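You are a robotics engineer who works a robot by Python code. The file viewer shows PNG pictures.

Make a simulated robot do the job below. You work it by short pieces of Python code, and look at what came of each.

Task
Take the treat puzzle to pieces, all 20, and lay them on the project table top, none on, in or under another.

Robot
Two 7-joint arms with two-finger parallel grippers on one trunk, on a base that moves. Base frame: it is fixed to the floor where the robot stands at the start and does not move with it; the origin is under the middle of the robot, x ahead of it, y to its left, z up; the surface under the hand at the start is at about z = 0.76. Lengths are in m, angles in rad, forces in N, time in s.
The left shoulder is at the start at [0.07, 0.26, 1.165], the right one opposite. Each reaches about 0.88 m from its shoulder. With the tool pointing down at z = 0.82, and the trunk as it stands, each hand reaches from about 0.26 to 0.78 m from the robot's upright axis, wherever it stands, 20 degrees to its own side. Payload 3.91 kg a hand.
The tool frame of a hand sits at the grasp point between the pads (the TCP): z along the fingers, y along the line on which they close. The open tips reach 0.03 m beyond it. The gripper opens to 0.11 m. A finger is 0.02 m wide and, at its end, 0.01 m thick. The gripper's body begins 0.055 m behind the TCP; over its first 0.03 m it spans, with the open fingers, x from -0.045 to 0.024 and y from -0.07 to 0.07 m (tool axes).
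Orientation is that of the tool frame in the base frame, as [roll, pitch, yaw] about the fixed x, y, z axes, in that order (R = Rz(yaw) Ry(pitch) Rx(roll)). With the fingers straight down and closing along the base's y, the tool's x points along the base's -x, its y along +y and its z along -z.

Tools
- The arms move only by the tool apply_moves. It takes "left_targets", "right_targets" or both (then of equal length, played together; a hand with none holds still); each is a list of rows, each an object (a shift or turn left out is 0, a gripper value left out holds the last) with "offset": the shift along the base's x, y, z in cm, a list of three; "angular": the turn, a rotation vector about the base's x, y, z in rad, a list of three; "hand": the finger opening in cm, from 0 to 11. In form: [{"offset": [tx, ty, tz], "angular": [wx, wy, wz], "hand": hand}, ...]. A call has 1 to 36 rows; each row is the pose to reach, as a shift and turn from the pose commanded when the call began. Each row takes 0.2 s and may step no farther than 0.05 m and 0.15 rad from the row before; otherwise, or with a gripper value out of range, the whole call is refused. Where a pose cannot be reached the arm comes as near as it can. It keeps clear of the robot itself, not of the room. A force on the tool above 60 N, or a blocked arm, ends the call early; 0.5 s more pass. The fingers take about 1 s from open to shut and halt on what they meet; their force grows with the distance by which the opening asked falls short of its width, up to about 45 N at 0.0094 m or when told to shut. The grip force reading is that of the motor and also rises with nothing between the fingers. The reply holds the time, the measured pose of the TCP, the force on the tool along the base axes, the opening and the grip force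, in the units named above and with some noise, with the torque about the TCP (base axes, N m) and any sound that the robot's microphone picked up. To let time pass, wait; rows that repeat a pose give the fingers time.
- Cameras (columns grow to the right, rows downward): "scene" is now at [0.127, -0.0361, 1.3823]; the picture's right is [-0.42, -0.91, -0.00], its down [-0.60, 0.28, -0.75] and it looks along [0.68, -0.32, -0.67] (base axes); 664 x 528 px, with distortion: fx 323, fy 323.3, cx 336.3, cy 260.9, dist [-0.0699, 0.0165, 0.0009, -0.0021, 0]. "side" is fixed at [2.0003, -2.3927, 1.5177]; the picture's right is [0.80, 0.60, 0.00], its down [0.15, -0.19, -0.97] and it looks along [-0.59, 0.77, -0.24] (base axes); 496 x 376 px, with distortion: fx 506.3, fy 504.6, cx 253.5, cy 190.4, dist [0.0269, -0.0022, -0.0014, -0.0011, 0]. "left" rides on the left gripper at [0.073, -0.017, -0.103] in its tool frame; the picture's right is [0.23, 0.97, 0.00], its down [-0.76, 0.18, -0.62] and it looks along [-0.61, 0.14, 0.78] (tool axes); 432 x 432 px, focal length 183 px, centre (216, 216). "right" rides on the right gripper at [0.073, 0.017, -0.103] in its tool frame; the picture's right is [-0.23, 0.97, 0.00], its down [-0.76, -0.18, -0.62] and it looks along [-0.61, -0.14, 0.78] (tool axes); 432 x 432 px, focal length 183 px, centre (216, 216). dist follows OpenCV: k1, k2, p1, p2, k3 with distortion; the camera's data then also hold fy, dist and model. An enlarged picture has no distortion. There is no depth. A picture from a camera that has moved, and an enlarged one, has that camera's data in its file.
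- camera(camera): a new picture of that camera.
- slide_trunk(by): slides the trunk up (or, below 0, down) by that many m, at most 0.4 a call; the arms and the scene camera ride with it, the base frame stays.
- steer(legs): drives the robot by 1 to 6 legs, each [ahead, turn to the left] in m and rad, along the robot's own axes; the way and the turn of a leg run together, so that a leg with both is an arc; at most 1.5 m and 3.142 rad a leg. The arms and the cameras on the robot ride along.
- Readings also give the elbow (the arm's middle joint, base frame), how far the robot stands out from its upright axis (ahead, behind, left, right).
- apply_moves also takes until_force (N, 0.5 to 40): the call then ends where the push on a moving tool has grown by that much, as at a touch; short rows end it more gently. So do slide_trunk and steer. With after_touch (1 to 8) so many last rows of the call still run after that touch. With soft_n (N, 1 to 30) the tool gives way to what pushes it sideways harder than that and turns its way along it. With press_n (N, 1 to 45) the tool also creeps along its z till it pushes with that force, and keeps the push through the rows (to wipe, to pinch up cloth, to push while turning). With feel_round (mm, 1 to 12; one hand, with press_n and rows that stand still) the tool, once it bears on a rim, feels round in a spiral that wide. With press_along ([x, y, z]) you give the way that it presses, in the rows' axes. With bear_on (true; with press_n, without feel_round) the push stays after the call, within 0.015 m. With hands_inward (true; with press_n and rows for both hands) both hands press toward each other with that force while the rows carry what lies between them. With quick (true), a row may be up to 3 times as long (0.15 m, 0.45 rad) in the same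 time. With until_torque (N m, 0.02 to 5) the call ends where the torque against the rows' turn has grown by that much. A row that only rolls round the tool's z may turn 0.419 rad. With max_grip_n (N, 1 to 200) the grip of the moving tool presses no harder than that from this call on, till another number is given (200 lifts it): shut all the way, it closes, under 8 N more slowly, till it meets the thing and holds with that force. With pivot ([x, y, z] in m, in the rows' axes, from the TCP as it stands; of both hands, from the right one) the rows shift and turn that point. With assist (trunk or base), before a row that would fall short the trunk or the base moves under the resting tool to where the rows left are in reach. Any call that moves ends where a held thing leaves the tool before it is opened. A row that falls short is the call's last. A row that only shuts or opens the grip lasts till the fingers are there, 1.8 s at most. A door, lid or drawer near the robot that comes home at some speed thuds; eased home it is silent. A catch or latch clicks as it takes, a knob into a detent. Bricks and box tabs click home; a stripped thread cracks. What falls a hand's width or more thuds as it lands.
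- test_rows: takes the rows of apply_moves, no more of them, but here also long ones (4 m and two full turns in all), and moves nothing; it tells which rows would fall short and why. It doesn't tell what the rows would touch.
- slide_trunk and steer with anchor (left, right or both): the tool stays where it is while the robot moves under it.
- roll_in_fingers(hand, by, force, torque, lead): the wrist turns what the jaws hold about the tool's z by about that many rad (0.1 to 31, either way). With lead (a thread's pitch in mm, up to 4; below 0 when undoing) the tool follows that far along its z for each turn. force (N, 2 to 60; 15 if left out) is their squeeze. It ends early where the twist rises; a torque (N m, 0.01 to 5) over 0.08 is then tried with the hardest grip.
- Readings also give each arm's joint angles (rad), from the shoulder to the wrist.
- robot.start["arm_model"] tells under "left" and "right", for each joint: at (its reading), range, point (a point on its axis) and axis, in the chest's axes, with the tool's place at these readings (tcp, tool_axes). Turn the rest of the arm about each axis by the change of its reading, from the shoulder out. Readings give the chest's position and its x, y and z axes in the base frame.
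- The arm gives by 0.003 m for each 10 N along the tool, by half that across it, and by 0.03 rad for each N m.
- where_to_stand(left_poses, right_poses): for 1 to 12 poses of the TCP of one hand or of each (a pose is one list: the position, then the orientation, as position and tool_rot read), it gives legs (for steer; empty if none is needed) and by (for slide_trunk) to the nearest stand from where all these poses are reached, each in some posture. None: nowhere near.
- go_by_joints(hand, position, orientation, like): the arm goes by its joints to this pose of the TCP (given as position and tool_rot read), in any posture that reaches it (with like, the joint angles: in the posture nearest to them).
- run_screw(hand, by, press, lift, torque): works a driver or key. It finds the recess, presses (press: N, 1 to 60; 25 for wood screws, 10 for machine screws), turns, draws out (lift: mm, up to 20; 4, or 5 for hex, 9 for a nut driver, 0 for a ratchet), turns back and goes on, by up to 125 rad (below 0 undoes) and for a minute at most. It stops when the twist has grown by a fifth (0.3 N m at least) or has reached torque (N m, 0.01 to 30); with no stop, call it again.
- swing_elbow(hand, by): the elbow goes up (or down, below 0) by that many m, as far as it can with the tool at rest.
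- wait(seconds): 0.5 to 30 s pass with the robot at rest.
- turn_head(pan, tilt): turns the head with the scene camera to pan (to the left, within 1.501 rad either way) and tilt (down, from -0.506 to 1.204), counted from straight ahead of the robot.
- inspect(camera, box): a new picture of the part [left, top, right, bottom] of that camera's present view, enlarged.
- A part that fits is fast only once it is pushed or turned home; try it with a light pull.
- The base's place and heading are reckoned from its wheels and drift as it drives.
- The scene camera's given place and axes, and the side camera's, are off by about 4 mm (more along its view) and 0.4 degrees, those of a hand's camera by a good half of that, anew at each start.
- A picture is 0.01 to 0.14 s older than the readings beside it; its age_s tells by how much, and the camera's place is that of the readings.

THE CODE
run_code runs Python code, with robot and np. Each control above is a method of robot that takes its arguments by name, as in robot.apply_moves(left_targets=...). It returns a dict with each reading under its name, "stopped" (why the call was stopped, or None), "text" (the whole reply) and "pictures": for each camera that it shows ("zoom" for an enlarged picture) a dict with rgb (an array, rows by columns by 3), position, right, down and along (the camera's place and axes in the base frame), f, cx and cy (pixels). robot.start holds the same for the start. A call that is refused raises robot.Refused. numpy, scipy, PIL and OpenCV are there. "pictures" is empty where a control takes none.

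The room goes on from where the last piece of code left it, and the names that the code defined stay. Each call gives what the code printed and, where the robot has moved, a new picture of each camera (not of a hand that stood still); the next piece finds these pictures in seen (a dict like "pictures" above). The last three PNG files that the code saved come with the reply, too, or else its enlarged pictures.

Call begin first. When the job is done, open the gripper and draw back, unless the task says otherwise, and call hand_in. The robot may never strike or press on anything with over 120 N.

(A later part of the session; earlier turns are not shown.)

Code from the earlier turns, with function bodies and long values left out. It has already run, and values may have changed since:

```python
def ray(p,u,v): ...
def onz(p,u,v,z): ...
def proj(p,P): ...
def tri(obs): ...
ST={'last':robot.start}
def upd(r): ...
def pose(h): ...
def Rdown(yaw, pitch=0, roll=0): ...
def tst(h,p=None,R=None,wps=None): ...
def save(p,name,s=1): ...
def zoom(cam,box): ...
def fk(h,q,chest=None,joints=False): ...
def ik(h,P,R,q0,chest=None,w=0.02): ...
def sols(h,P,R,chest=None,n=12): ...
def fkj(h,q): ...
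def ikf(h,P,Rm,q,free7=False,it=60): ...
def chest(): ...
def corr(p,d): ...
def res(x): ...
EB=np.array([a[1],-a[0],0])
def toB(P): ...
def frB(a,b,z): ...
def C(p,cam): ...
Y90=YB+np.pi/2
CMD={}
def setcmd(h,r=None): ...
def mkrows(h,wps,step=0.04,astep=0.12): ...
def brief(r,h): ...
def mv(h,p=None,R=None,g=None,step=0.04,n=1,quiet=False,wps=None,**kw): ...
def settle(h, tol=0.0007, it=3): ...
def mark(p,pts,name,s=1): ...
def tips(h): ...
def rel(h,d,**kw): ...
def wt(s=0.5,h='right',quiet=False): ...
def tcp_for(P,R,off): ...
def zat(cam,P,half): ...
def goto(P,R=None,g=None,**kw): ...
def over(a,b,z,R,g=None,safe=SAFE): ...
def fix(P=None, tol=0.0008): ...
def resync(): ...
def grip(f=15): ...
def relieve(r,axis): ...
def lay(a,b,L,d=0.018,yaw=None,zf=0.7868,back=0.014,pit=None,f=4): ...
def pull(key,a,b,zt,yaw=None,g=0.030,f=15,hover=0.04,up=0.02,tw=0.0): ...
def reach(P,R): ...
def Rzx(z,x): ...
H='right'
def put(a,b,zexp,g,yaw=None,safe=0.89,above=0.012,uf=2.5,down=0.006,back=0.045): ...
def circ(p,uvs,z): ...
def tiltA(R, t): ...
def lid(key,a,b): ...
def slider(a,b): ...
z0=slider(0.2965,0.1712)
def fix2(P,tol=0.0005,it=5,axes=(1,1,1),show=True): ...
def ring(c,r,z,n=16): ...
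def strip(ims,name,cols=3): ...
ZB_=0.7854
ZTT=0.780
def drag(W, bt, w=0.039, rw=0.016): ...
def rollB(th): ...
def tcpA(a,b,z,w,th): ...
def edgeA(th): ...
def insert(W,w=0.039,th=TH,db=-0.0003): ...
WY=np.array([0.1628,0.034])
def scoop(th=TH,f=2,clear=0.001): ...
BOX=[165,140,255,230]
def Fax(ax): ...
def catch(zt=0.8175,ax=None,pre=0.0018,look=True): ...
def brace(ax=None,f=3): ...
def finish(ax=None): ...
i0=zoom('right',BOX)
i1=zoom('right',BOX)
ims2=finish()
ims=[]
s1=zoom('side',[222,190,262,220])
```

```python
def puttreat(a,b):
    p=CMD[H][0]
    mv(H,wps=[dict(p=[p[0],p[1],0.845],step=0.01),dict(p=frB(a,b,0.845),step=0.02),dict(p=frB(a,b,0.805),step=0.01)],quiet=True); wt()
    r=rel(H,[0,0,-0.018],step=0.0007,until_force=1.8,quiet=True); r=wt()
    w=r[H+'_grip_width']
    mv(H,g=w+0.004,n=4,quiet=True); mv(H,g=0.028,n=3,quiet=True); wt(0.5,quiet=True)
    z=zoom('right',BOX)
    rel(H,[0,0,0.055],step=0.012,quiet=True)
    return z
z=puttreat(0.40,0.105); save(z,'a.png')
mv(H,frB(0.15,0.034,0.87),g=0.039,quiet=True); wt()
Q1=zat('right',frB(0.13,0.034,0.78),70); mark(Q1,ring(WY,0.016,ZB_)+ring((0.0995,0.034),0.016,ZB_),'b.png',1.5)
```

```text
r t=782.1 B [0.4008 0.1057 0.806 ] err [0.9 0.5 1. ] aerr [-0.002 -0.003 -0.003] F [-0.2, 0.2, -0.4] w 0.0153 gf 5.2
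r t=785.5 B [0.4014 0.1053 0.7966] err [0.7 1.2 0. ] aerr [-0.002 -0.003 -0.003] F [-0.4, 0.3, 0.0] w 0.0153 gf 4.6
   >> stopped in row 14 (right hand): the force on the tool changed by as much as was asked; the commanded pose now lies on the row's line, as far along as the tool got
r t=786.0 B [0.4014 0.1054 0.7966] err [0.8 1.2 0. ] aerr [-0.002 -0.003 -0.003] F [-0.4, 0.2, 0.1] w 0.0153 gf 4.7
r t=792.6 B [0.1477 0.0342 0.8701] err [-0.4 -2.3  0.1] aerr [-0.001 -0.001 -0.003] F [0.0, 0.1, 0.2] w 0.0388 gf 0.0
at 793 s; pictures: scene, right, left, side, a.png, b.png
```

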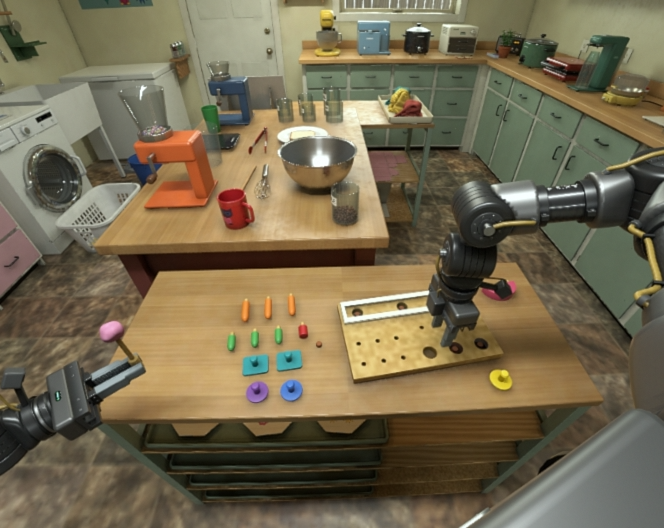

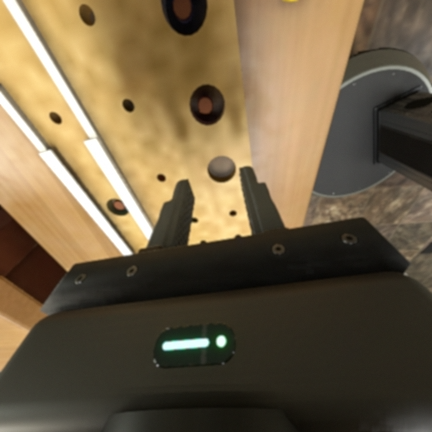

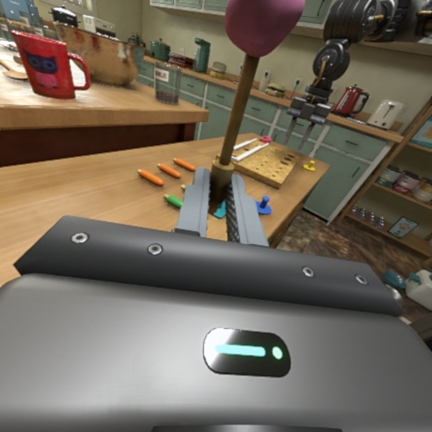

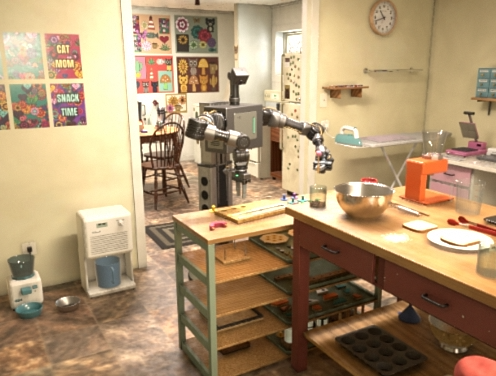

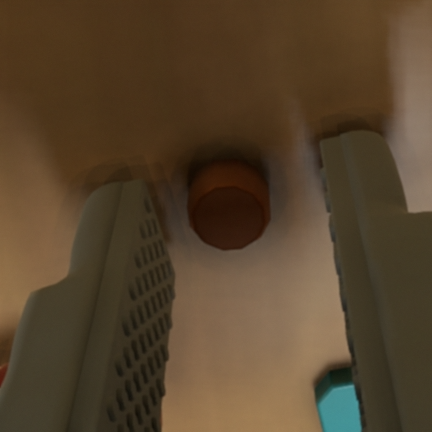

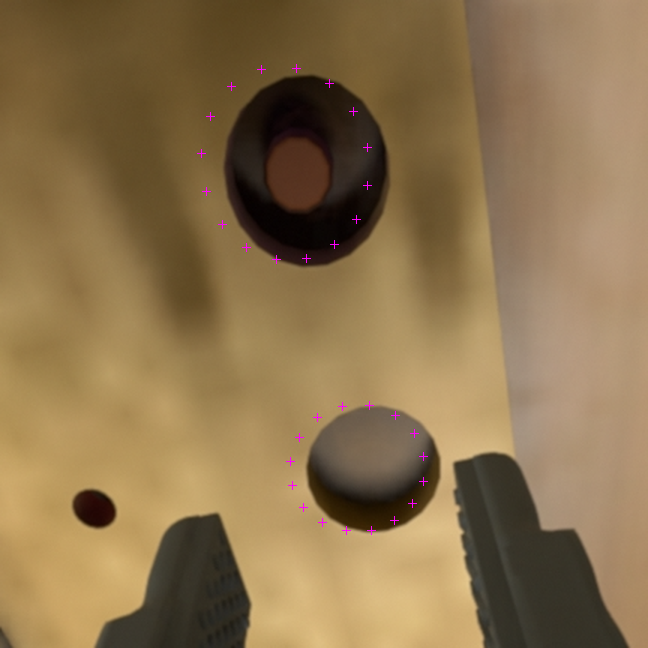

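```python
def sc15(l): return [(u/1.5,v/1.5) for u,v in l]
cP=circ(Q1,sc15([(224,170),(306,75),(390,172),(310,267)]),ZB_); cY=circ(Q1,sc15([(306,468),(373,406),(441,468),(373,532)]),ZB_)
tP=toB(onz(Q1,298/1.5,174/1.5,ZTT)); print(cP,cY,tP)
print([toB(onz(Q1,u/1.5,v/1.5,ZB_)) for u,v in [(466,5),(512,440)]])
WP=cP[0]
drag(WP,tP[1])
ims=insert(WP,w=0.039,th=0.0,db=0.0003)
strip(ims,'a.png',2)
assert edgeA(0)[2]<0.7715
brace()
i0=zoom('right',BOX)
r=rel(H,[0,0,0.010],step=0.005); wt()
i1=zoom('right',BOX); strip([i0,i1],'b.png',2)
```

```text
(array([0.1016, 0.0302]), np.float64(0.0319077538030975)) (array([0.1639, 0.0303]), np.float64(0.031964316376161324)) [0.1014 0.0322 0.78  ]
[array([ 0.0828, -0.0032,  0.7854]), array([ 0.1635, -0.0027,  0.7854])]
r t=796.1 B [0.1021 0.0119 0.8197] err [ 1.9 -2.1 -0.8] aerr [-0.001 -0.001 -0.003] F [0.2, 0.4, -0.5] w 0.0388 gf 0.1
r t=800.1 B [0.1028 0.011  0.8101] err [ 1.2 -1.2  0. ] aerr [-0.002 -0.003 -0.003] F [-0.4, -0.4, 0.4] w 0.0387 gf 0.1
   >> stopped in row 17 (right hand): the force on the tool changed by as much as was asked; the commanded pose now lies on the row's line, as far along as the tool got
r t=800.6 B [0.1028 0.011  0.8101] err [ 1.2 -1.2  0. ] aerr [-0.002 -0.003 -0.003] F [-1.2, -0.4, -0.1] w 0.0387 gf 0.0
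r t=803.4 B [0.1037 0.0009 0.8101] err [ 2.  -0.5  0.7] aerr [-0.002 -0.003 -0.001] F [1.0, -0.2, 0.7] w 0.0385 gf 0.3
r t=809.5 B [0.1014 0.0106 0.8183] err [ 1.1 -1.1 -0.8] aerr [-0.001 -0.001 -0.003] F [-0.3, -0.3, -0.7] w 0.0385 gf 0.0
r t=816.0 B [0.1023 0.0102 0.8003] err [ 0.9 -0.2  0. ] aerr [-0.002 -0.003 -0.003] F [0.8, 0.4, 0.5] w 0.0385 gf 0.0
   >> stopped in row 30 (right hand): the force on the tool changed by as much as was asked; the commanded pose now lies on the row's line, as far along as the tool got
r t=816.5 B [0.1023 0.0102 0.8003] err [ 0.9 -0.2  0. ] aerr [-0.002 -0.003 -0.003] F [0.1, -0.2, 1.0] w 0.0388 gf 0.1
A edge [0.1023 0.0296 0.7703]
r t=822.0 B [0.1023 0.0116 0.7991] err [ 2.3 -0.5 -1.2] aerr [-0.003 -0.01  -0.003] F [5.6, -1.8, -0.8] w 0.0307 gf 3.1
r t=823.4 B [0.1022 0.0116 0.7991] err [ 1.6 -0.4 -1.2] aerr [-0.003 -0.009 -0.003] F [3.2, -0.8, 0.1] w 0.0308 gf 3.0
r t=824.7 B [0.1023 0.0117 0.7991] err [ 1.  -0.2 -1.2] aerr [-0.003 -0.004 -0.003] F [2.0, -0.6, -0.3] w 0.0308 gf 3.3
r t=826.1 B [0.1021 0.0118 0.7991] err [ 0.4 -0.2 -1.2] aerr [-0.001 -0.003 -0.003] F [1.6, 1.9, 0.0] w 0.0308 gf 2.9
r t=827.3 B [0.102  0.0121 0.8004] err [-0.  -0.2  0.1] aerr [-0.001 -0.003 -0.003] F [-0.3, -1.0, 0.2] w 0.031 gf 2.9
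r t=829.1 B [0.1025 0.0123 0.8085] err [ 0.3  0.3 -1.8] aerr [-0.003 -0.003 -0.003] F [-0.5, 1.1, -2.9] w 0.0312 gf 4.8
r t=830.0 B [0.1024 0.0123 0.8086] err [ 0.3  0.2 -1.7] aerr [-0.001 -0.003 -0.003] F [-0.8, 1.4, -2.3] w 0.0312 gf 3.6
at 831 s; pictures: scene, right, side, a.png, b.png
```

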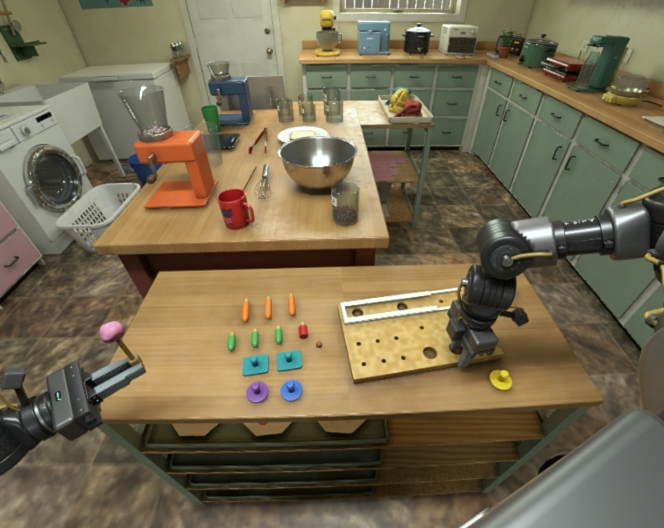

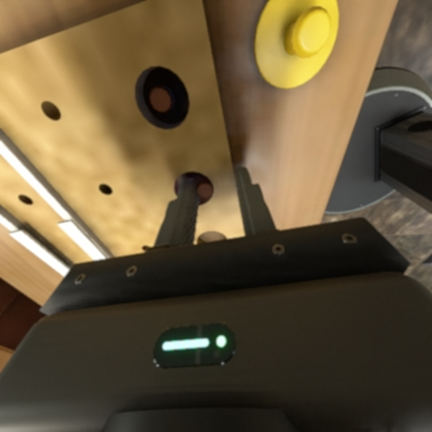

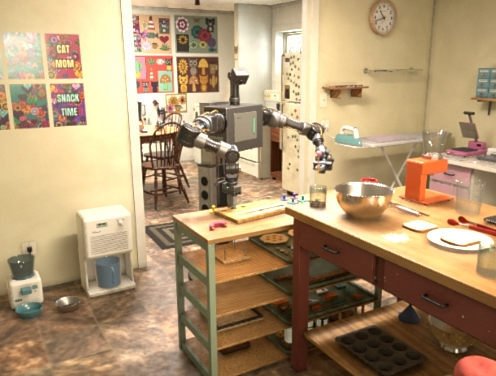

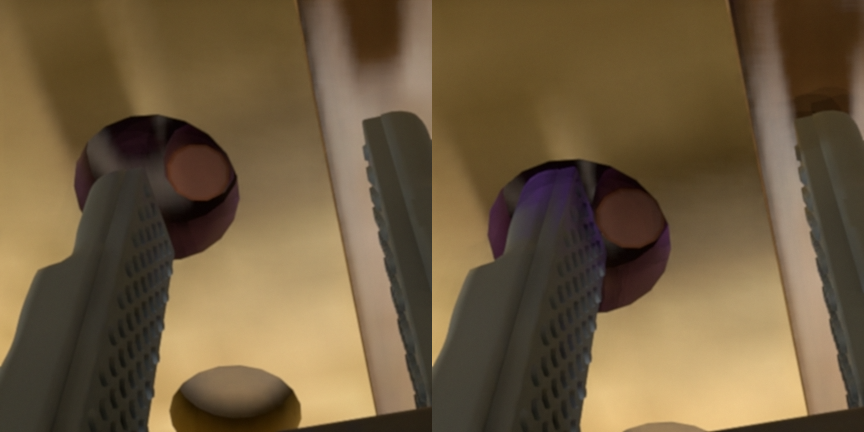

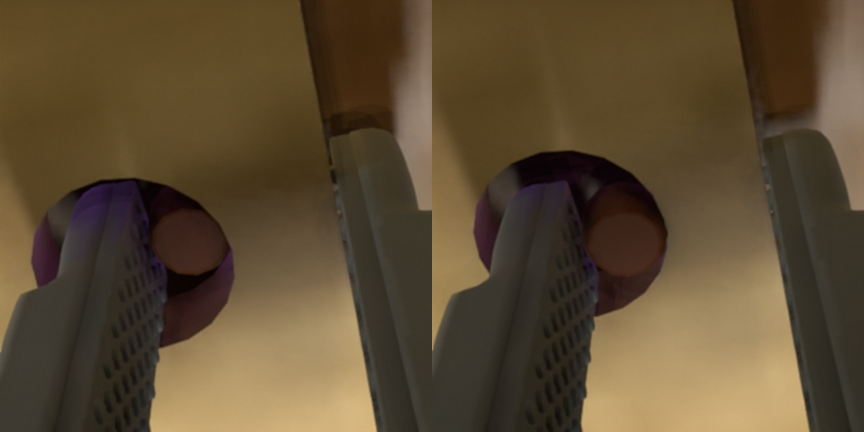

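```python
def bias(lo=1.3):
    for i in range(5):
        if Fax(EB)>=lo: break
        rel(H,-EB*0.0008,n=4)
def finish(ax=None):
    ax=EB if ax is None else ax
    ims=[zoom('right',BOX)]; got=False
    for i in range(18):
        r=ST['last']; w=r['right_grip_width']; F=Fax(ax)
        if w<0.006: print('lost'); break
        if w<0.0162: 
            mv(H,g=0.0,n=3,max_grip_n=5); got=ST['last']['right_grip_width']>0.008; break
        if F<4.0:
            mv(H,g=w-0.0036,n=3,max_grip_n=5)
        else:
            rel(H,ax*np.clip((F-2.5)/1800,0.0005,0.0014),n=3)
        if i%2: ims.append(zoom('right',BOX))
    ims.append(zoom('right',BOX))
    if got:
        for i in range(4):
            if Fax(ax)<1.2: break
            rel(H,ax*0.0012,n=3)
        r=rel(H,[0,0,0.006],step=0.001); ims.append(zoom('right',BOX))
    return ims
bias()
r=rel(H,[0,0,0.8175-CMD[H][0][2]],step=0.04); wt()
ims2=finish(); strip(ims2[-6:],'a.png',3)
```

```text
r t=833.9 B [0.1022 0.0128 0.8088] err [ 1.4 -0.3 -1.5] aerr [-0.001 -0.003 -0.003] F [1.4, -1.1, -2.7] w 0.0312 gf 3.9
r t=835.6 B [0.1034 0.0137 0.8175] err [2.6 0.6 0. ] aerr [ 0.002 -0.001 -0.005] F [1.3, -1.2, 0.2] w 0.027 gf 1.5
r t=836.5 B [0.1035 0.0148 0.8179] err [3.7 0.4 0.4] aerr [-0.001 -0.004 -0.005] F [5.4, -1.6, 1.5] w 0.0221 gf 2.8
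r t=839.1 B [0.104  0.0149 0.8169] err [ 2.6  1.1 -0.6] aerr [ 0.    -0.011 -0.   ] F [5.3, -0.7, 2.0] w 0.0162 gf 3.0
r t=841.0 B [0.1029 0.0148 0.8171] err [ 0.8  0.5 -0.4] aerr [-0.005  0.005  0.002] F [0.3, -0.8, -0.3] w 0.0005 gf 0.0
lost
at 841 s; pictures: scene, right, side, a.png
```

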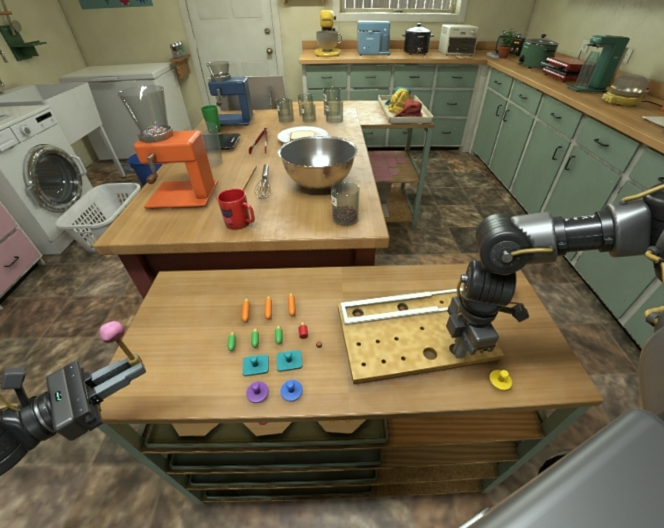

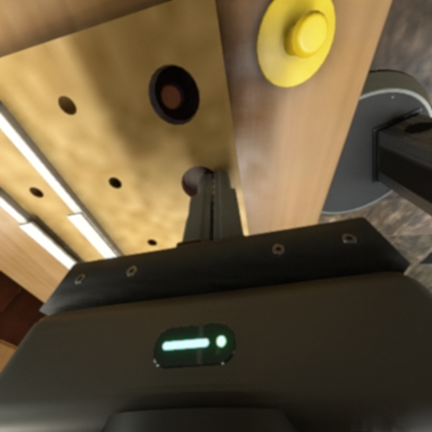

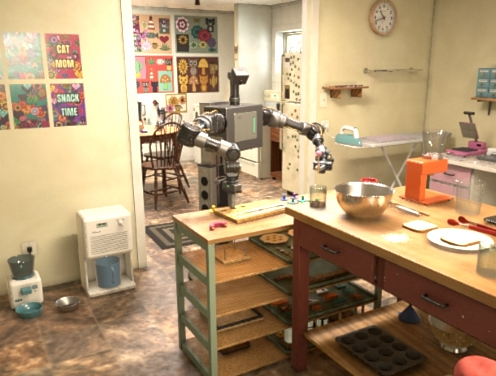

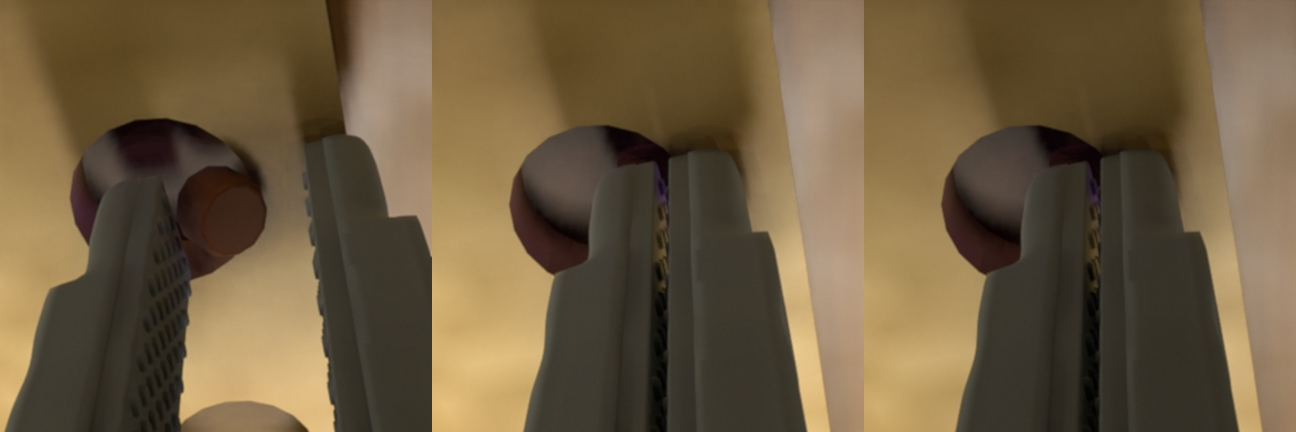

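```python
rel(H,[0,0,0.01],step=0.004,quiet=True)
mv(H,frB(0.115,0.03,0.87),g=0.039,quiet=True); wt()
Q1=zat('right',frB(0.07,0.028,0.78),80); save(Q1,'b.png',1.5)
```

```text
r t=843.3 B [0.1162 0.0306 0.8712] err [0.9 0.9 1.2] aerr [-0.003  0.005  0.002] F [0.3, 0.0, 0.7] w 0.0388 gf 0.0
at 843 s; pictures: scene, right, side, b.png
```

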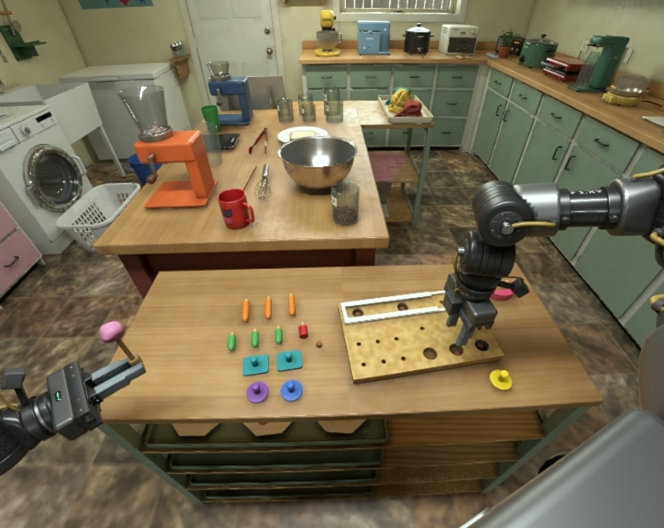

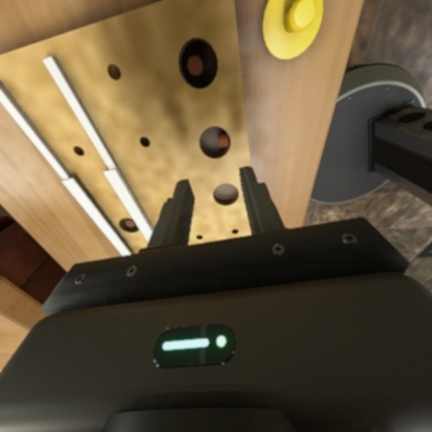

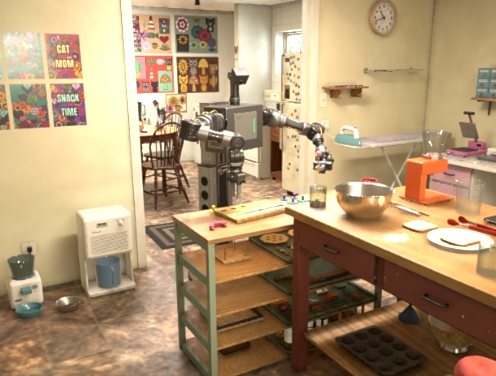

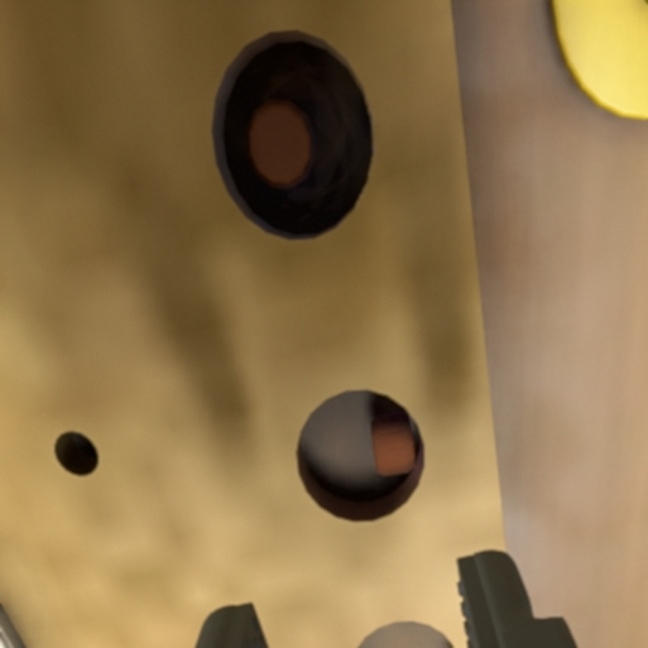

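```python
cP=circ(Q1,sc15([(296,455),(360,390),(425,455),(360,522)]),ZB_); cB=circ(Q1,sc15([(211,130),(288,30),(374,140),(298,240)]),ZB_)
tB=toB(onz(Q1,279/1.5,143/1.5,ZTT)); print(cP,cB,tB)
print([toB(onz(Q1,u/1.5,v/1.5,ZB_)) for u,v in [(452,5),(503,530)]])
WP=cP[0]
mv(H,frB(WP[0],WP[1]-0.0195,0.83),quiet=True)
ims=insert(WP,w=0.039,th=0.0,db=-0.0005)
strip(ims,'a.png',2)
assert edgeA(0)[2]<0.7715
mv(H,g=0.0,n=3,max_grip_n=3)
i0=zoom('right',BOX); save(i0,'b.png')
```

```text
(array([0.1002, 0.0261]), np.float64(0.03183489383365394)) (array([0.038 , 0.0255]), np.float64(0.031891660298122085)) [0.0374 0.0286 0.78  ]
[array([ 0.026 , -0.008 ,  0.7854]), array([ 0.1262, -0.0064,  0.7854])]
r t=846.7 B [0.1005 0.0059 0.8191] err [ 1.1  0.7 -0.4] aerr [-0.003  0.005  0.002] F [-0.4, 0.1, 0.2] w 0.0388 gf 0.1
r t=853.1 B [0.0998 0.0071 0.7998] err [ 2.1 -0.3  0. ] aerr [-0.003  0.005  0.002] F [0.0, -0.3, 1.1] w 0.0388 gf 0.0
   >> stopped in row 30 (right hand): the force on the tool changed by as much as was asked; the commanded pose now lies on the row's line, as far along as the tool got
r t=853.6 B [0.0998 0.0071 0.7998] err [ 2.1 -0.3  0. ] aerr [-0.003  0.005  0.002] F [-0.3, 0.7, -0.6] w 0.0388 gf 0.0
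A edge [0.0998 0.0265 0.7698]
r t=859.2 B [0.1006 0.0069 0.7996] err [ 2.1  0.6 -0.2] aerr [-0.004  0.001 -0.   ] F [2.9, -0.9, 0.9] w 0.0268 gf 1.9
at 860 s; pictures: scene, right, side, a.png, b.png
```

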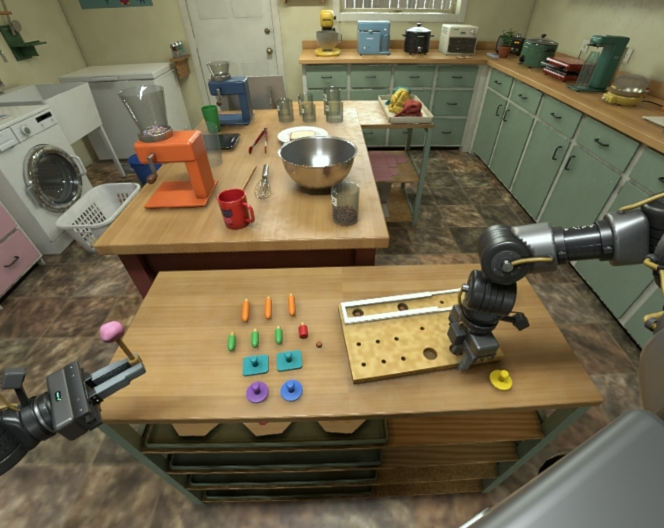

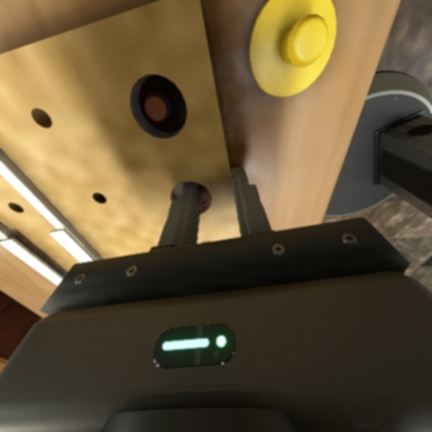

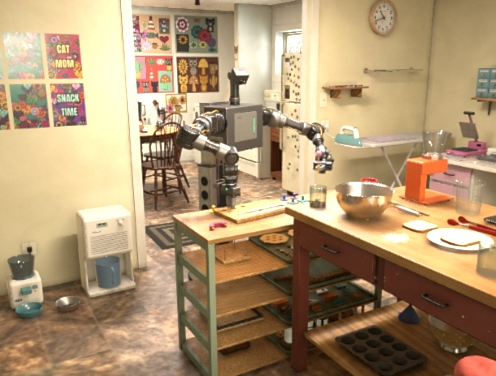

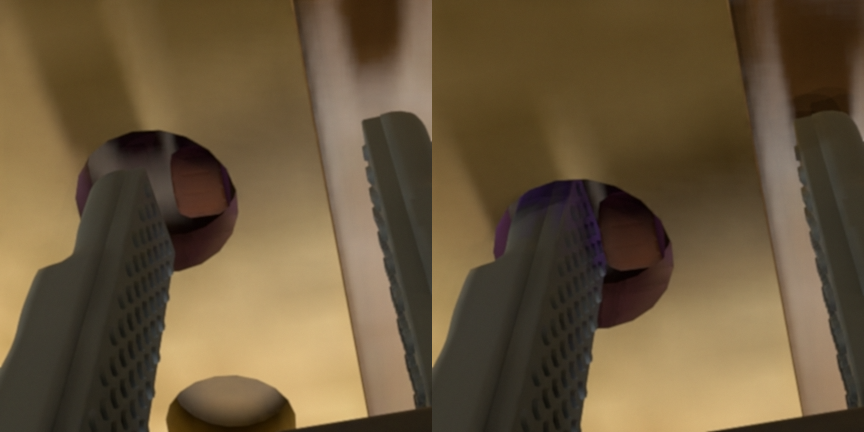

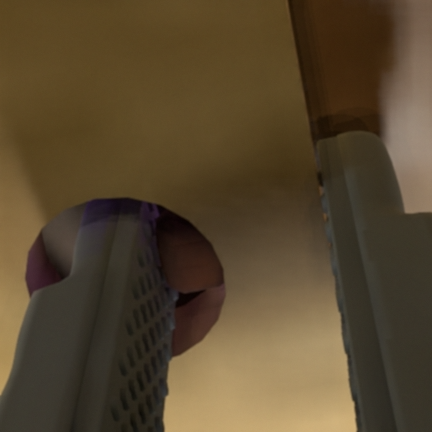

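```python
mv(H,g=0.0,n=4,max_grip_n=5)
r=rel(H,[0,0,0.010],step=0.005); wt()
i1=zoom('right',BOX)
s1=zat('side',frB(*WP,0.79),20)
```

```text
r t=863.1 B [0.1006 0.0068 0.7996] err [ 2.   0.6 -0.2] aerr [-0.007 -0.002 -0.001] F [2.8, -0.5, 0.9] w 0.0265 gf 4.7
r t=864.4 B [0.1015 0.0069 0.8083] err [ 2.3  1.4 -1.5] aerr [-0.006 -0.001 -0.001] F [0.3, -0.5, -4.2] w 0.0266 gf 5.2
r t=865.3 B [0.1015 0.007  0.8084] err [ 2.4  1.4 -1.4] aerr [-0.005 -0.002 -0.001] F [0.0, -0.3, -4.2] w 0.0266 gf 4.8
at 868 s; pictures: scene, right, left, side, 943_zoom.png, 945_zoom.png
```

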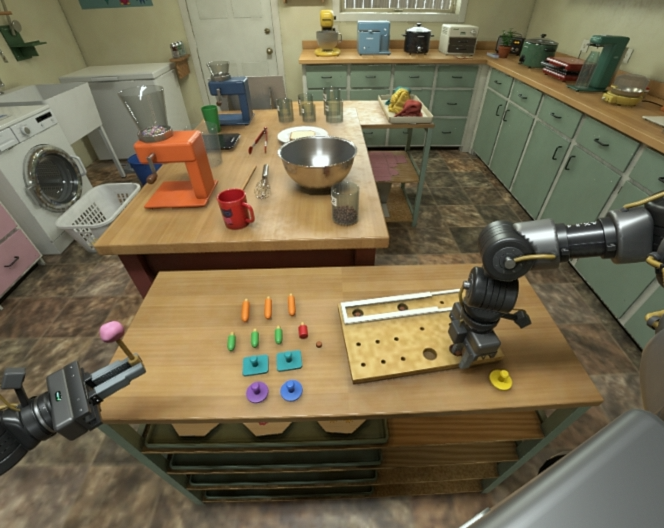

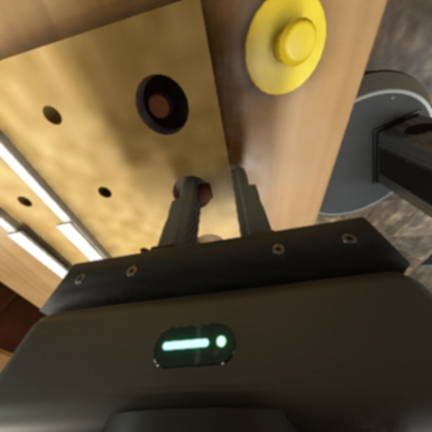

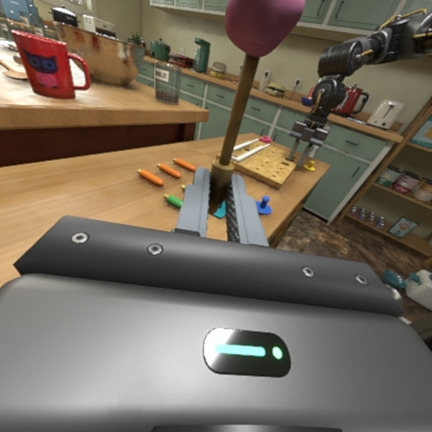

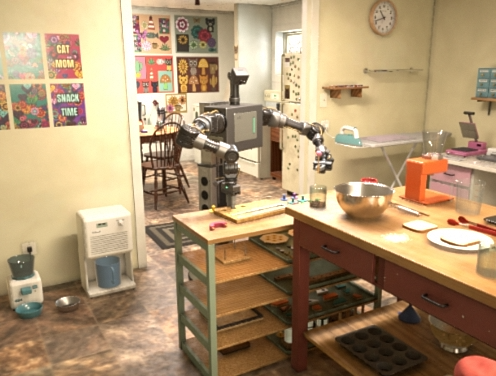

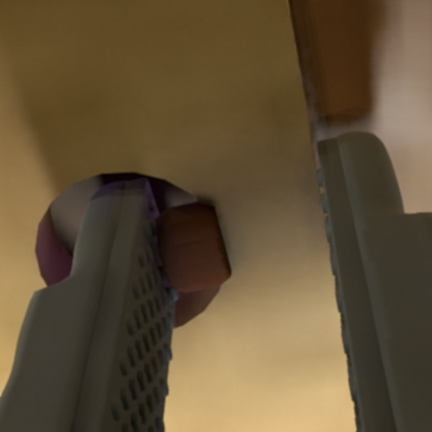

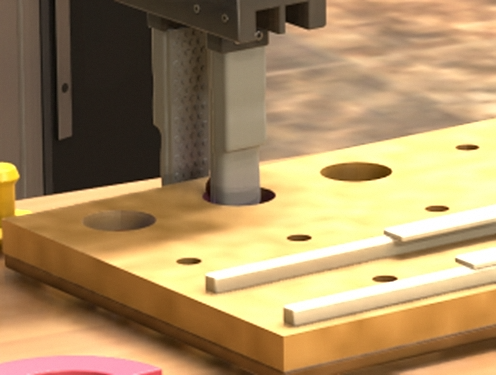

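```python
bias()
r=rel(H,[0,0,0.8175-CMD[H][0][2]],step=0.04); wt(1)
i1=zoom('right',BOX)
s1=zat('side',frB(*WP,0.79),20)
```

```text
r t=870.4 B [0.1015 0.0069 0.8088] err [ 3.   1.2 -1. ] aerr [-0.002 -0.003 -0.002] F [1.3, 1.2, -1.7] w 0.0268 gf 5.2
r t=871.7 B [0.1003 0.0063 0.8095] err [ 2.9 -0.  -0.3] aerr [-0.003 -0.006 -0.001] F [5.3, -0.3, -0.2] w 0.0268 gf 4.8
r t=872.8 B [0.1001 0.0054 0.8167] err [ 2.   0.1 -0.8] aerr [-0.005 -0.007 -0.001] F [4.6, -0.1, 1.4] w 0.0261 gf 1.7
r t=874.2 B [0.1001 0.0056 0.8165] err [ 2.2 -0.  -1. ] aerr [-0.005 -0.007 -0.001] F [4.2, -1.3, 1.4] w 0.0261 gf 2.0
at 876 s; pictures: scene, right, side, 951_zoom.png, 953_zoom.png
```

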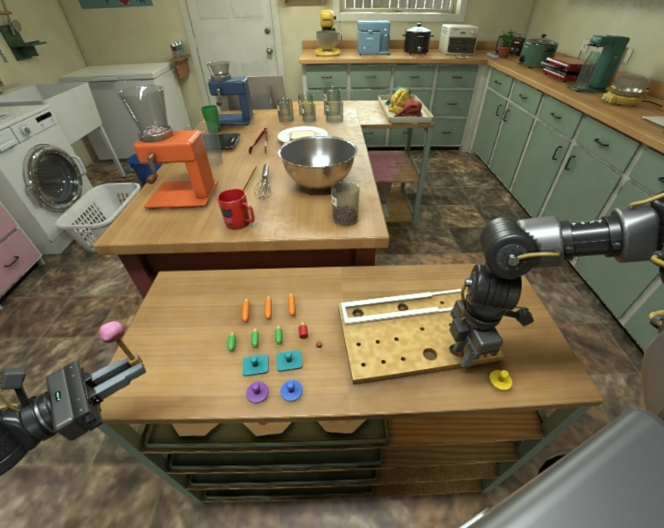

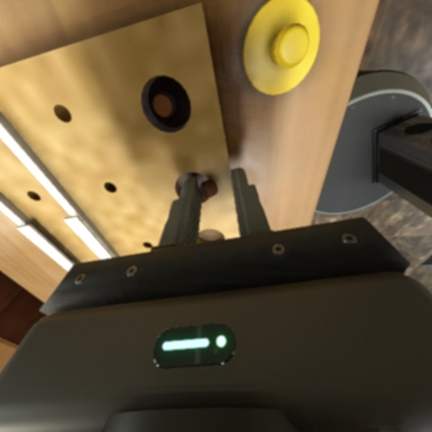

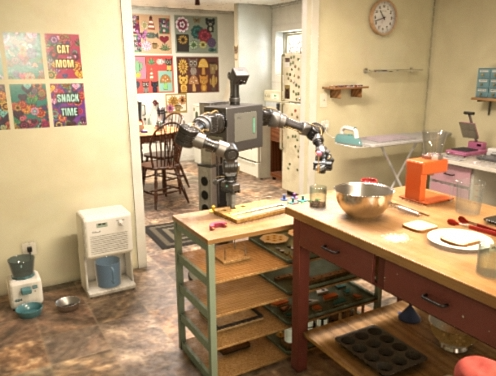

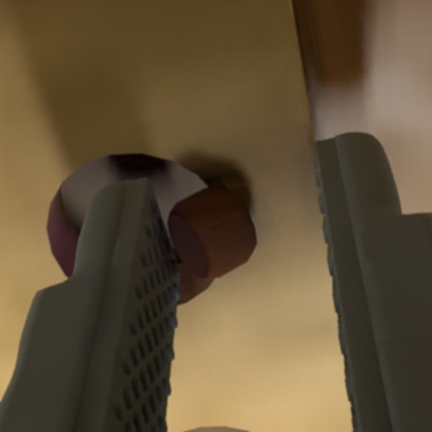

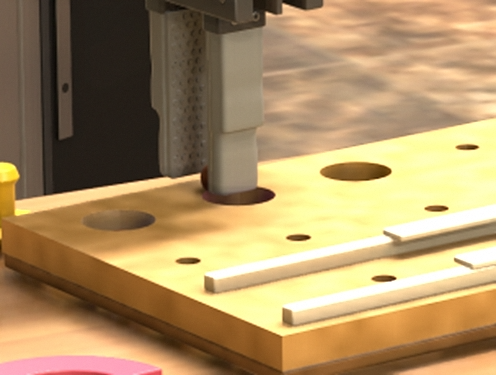

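```python
def closein():
    ims=[]
    for i in range(7):
        w=ST['last']['right_grip_width']
        r=mv(H,g=max(w-0.0040,0),n=3,max_grip_n=7); ims.append(zoom('right',BOX))
        w2=r['right_grip_width']; gf=r['right_grasp_force']; F=Fax(EB)
        if w2<0.006: print('lost'); return ims,False
        if w2<0.017 and gf>F/2+2.0: return ims,True
        if F>7.5: rel(H,EB*0.001,n=3)
    return ims,False
ims,ok=closein(); print(ok); strip(ims[-6:],'a.png',3)
```

```text
r t=879.2 B [0.1001 0.0073 0.8171] err [ 3.9 -0.4 -0.4] aerr [ 0.001 -0.005 -0.003] F [4.2, -0.2, 2.7] w 0.0229 gf 2.6
r t=880.0 B [0.0983 0.0048 0.8162] err [ 1.  -1.5 -1.3] aerr [ 0.001 -0.004 -0.003] F [-0.6, -0.4, 0.1] w 0.0195 gf 0.1
r t=881.2 B [0.0992 0.0043 0.8173] err [ 0.7 -0.5 -0.2] aerr [ 0.001 -0.002 -0.002] F [0.4, 0.1, 0.5] w 0.0146 gf 0.0
r t=882.2 B [0.0992 0.0043 0.8171] err [ 0.7 -0.5 -0.4] aerr [ 0.001 -0.002 -0.002] F [0.1, -0.3, -0.2] w 0.0138 gf 5.1
True
at 882 s; pictures: scene, right, side, a.png
```

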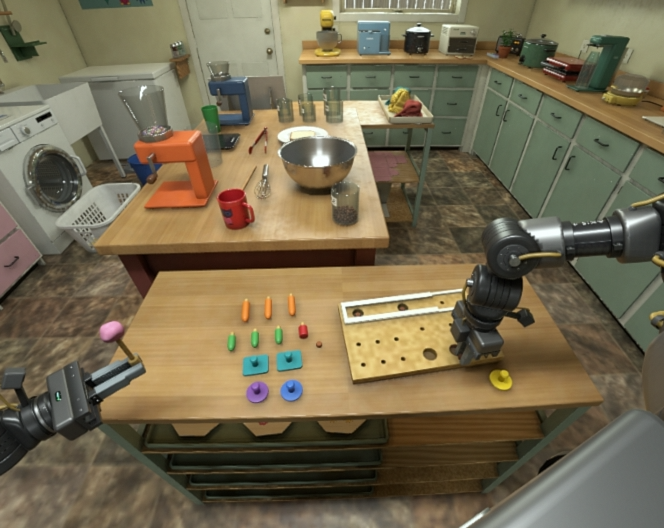

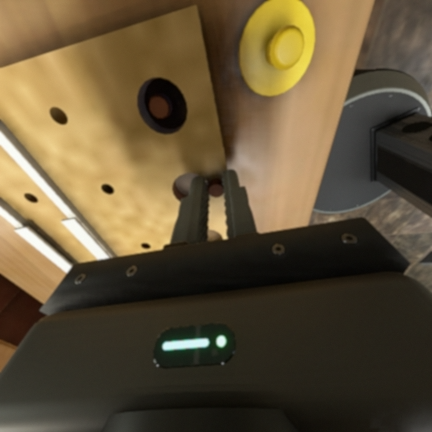

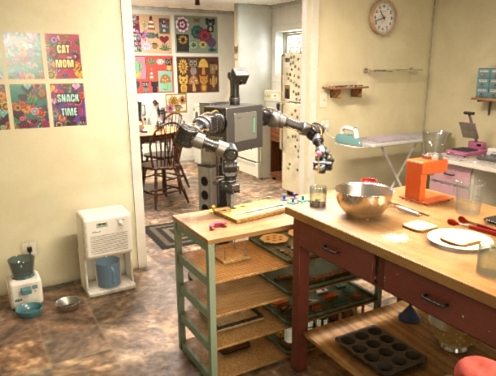

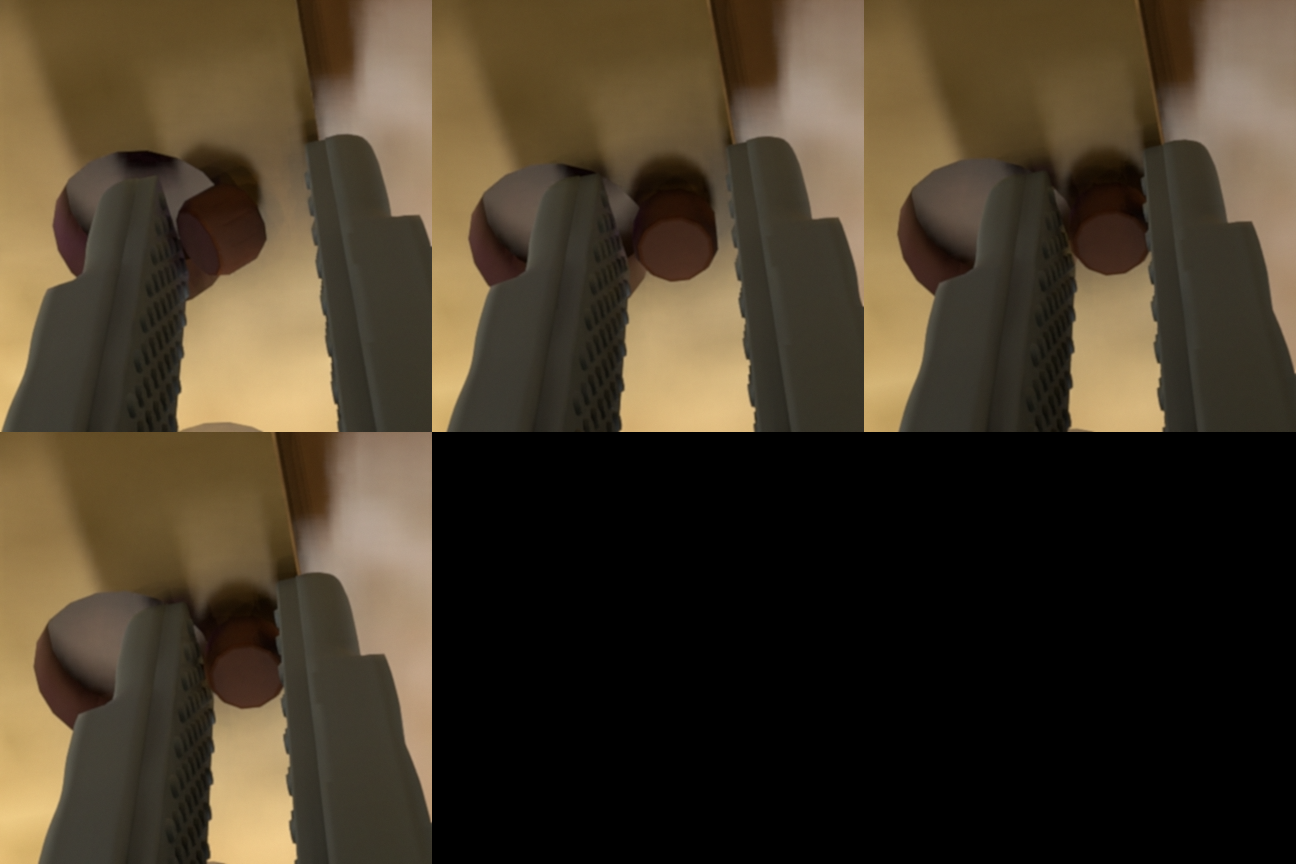

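```python
mv(H,g=0.0,n=2,max_grip_n=6,quiet=True)
z=puttreat(0.40,0.06); save(z,'a.png')
mv(H,frB(0.09,0.025,0.87),g=0.039,quiet=True); wt()
Q1=zat('right',frB(0.06,0.022,0.78),80); save(Q1,'b.png',1.5)
```

```text
r t=888.4 B [0.4007 0.0602 0.8038] err [ 0.4  0.7 -1.2] aerr [ 0.001 -0.002 -0.002] F [0.5, -0.1, -0.5] w 0.0138 gf 5.0
r t=893.0 B [0.4001 0.0613 0.7915] err [ 1.3 -0.2  0. ] aerr [ 0.001 -0.002 -0.002] F [0.3, -0.6, 0.6] w 0.0138 gf 4.9
   >> stopped in row 20 (right hand): the force on the tool changed by as much as was asked; the commanded pose now lies on the row's line, as far along as the tool got
r t=893.5 B [0.4001 0.0614 0.7915] err [ 1.4 -0.2  0. ] aerr [ 0.001 -0.002 -0.002] F [-0.2, -0.4, 0.6] w 0.0138 gf 5.0
r t=900.4 B [0.0883 0.0254 0.8705] err [-0.1 -1.8  0.5] aerr [-0.001 -0.    -0.003] F [-0.4, -0.3, -0.7] w 0.0389 gf 0.1
at 900 s; pictures: scene, right, side, a.png, b.png
```

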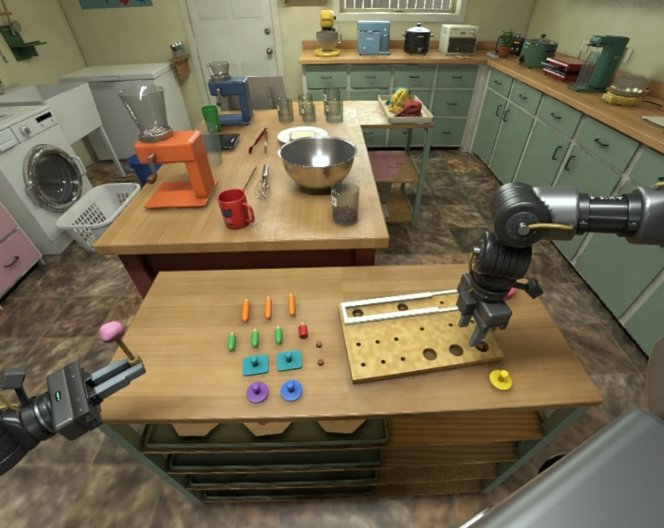

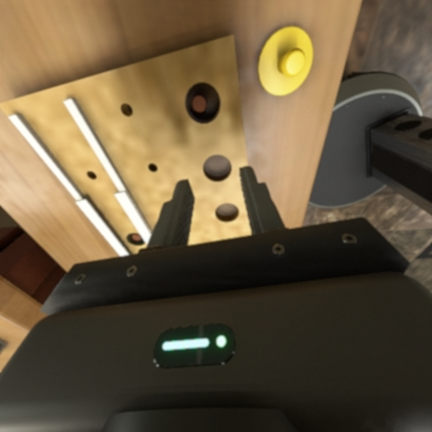

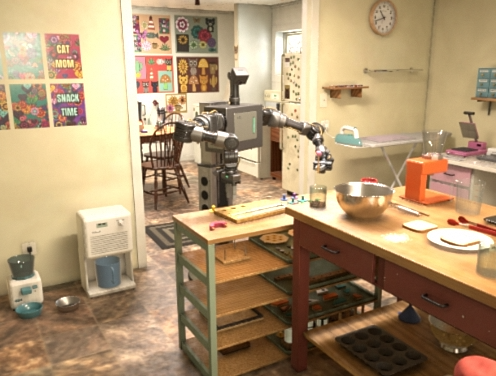

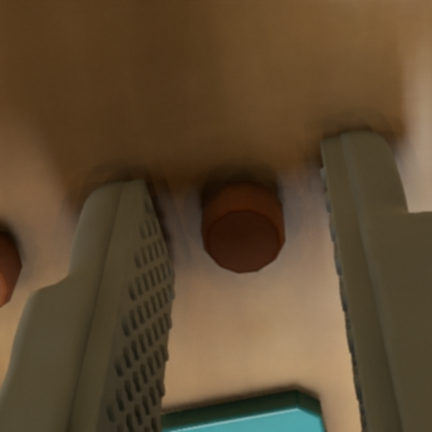

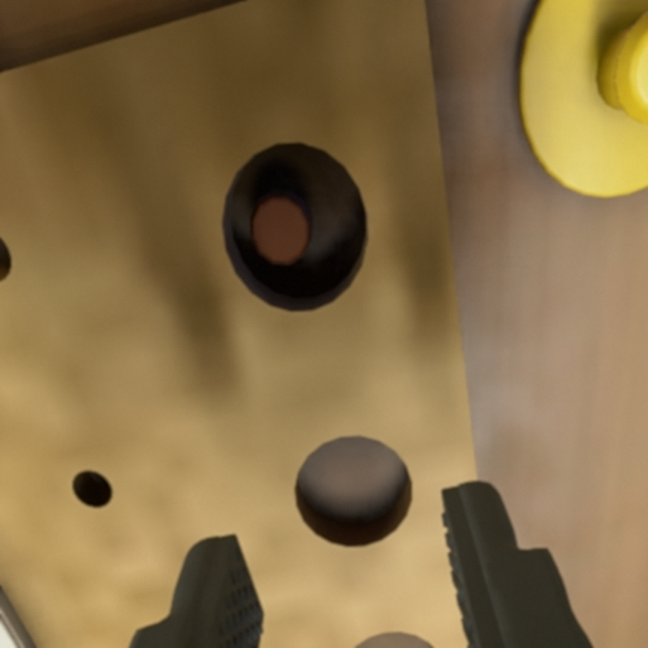

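```python
cB=circ(Q1,sc15([(222,220),(290,142),(368,228),(300,312)]),ZB_); tB=toB(onz(Q1,279/1.5,230/1.5,ZTT)); print(cB,tB)
Qy=C(seen['right'],'right'); print(toB(onz(Qy,293,63,0.7905)))
over(0.0295,-0.0525,0.84,Rdown(Y90),g=0.034,safe=0.87); fix(frB(0.0295,-0.0525,0.84))
rel(H,[0,0,-0.038],step=0.012,quiet=True); wt()
r=grip(12); assert 0.012<r['right_grip_width']<0.02
z0=pose(H)[0][2]
put(-0.09,0.0,z0,0.034,safe=0.85)
WB=cB[0]
mv(H,frB(WB[0],WB[1]-0.02,0.85),g=0.039,quiet=True)
drag(WB,tB[1])
ims=insert(WB,w=0.039,th=0.0,db=0.0003)
strip(ims,'a.png',2)
assert edgeA(0)[2]<0.7715
mv(H,g=0.0,n=3,max_grip_n=3); mv(H,g=0.0,n=4,max_grip_n=5)
i0=zoom('right',BOX); save(i0,'b.png')
```

```text
(array([0.04  , 0.0231]), np.float64(0.0316702650719611)) [0.0393 0.027  0.78  ]
[ 0.0287 -0.0518  0.7905]
r t=905.1 B [ 0.0301 -0.0531  0.8412] err [ 1.1  0.3 -0.9] aerr [-0.001 -0.001 -0.001] F [-0.1, 0.6, -0.1] w 0.034 gf 0.1
r t=906.8 B [ 0.0288 -0.0516  0.8041] err [ 2.2 -1.3  0. ] aerr [-0.001 -0.001 -0.001] F [-0.6, -0.9, 0.1] w 0.034 gf 0.1
r t=910.0 B [ 0.0289 -0.0521  0.8052] err [ 1.8 -1.1  1.1] aerr [-0.    -0.002 -0.001] F [1.2, -0.2, 0.0] w 0.0004 gf 18.6
Traceback (most recent call last):
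  File "code79", line 6, in <module>
    r=grip(12); assert 0.012<r['right_grip_width']<0.02
                       ^^^^^^^^^^^^^^^^^^^^^^^^^^^^^^^^
AssertionError
at 910 s; pictures: scene, right, side
```

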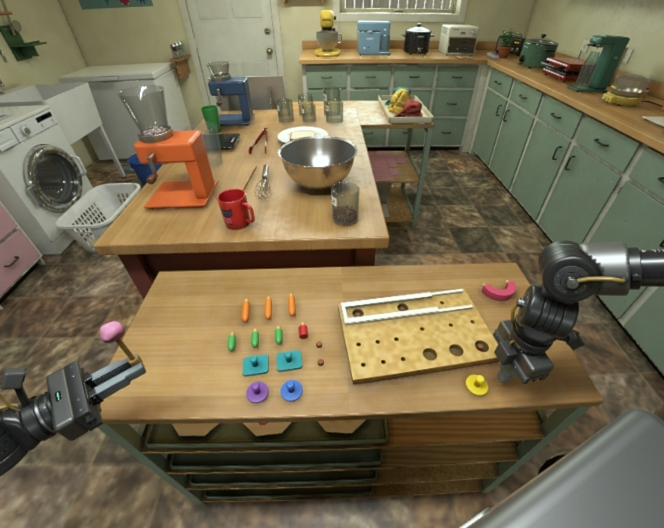

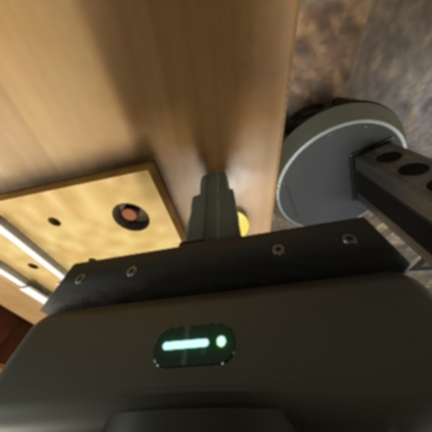

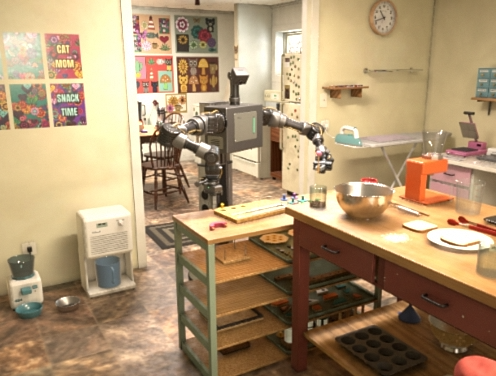

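```python
print(ST['last']['text'][-600:])
mv(H,g=0.034,n=3,quiet=True)
rel(H,[0,0,0.06],step=0.015,quiet=True)
mv(H,frB(0.10,-0.04,0.87),quiet=True); wt()
Q2=zat('right',frB(0.09,-0.04,0.78),80); save(Q2,'a.png',1.5)
Q3=zat('scene',frB(0.09,-0.04,0.78),55); save(Q3,'b.png',1)
```

```text
2948, -0.4887, 0.8052]
right_tool_rot: [-3.14, 0.0, -1.839]
right_force: [1.2, -0.2, 0.0]
right_mean force: [0.09, 0.08, -0.06]
right_moment: [0.0, 0.02, 0.02]
right_grip_width: 0.0004
right_grasp_force: 18.6
right_joint angles: [1.464, 1.463, -1.965, 2.182, -1.157, -0.29, 0.93]
right_elbow: [0.136, -0.6347, 1.1675]
trunk travel left (down, up): [-0.697, 0.243]
robot x, y, heading: [-0.0019, 0.0006, 0.001]
stands out: [0.579, 0.284, 0.62, 0.705]
chest position: [-0.0007, 0.0002, 1.187]
chest axes: [[1.0, 0.0, -0.0001], [0.0, 1.0, 0.0001], [0.0001, -0.0001, 1.0]]
head pan, tilt: [-0.436, 0.728]
r t=913.8 B [ 0.1034 -0.0393  0.8701] err [1.6 3.1 0.1] aerr [-0.    -0.002 -0.001] F [0.1, 0.1, -0.3] w 0.0339 gf 0.1
at 914 s; pictures: scene, right, side, a.png, b.png
```

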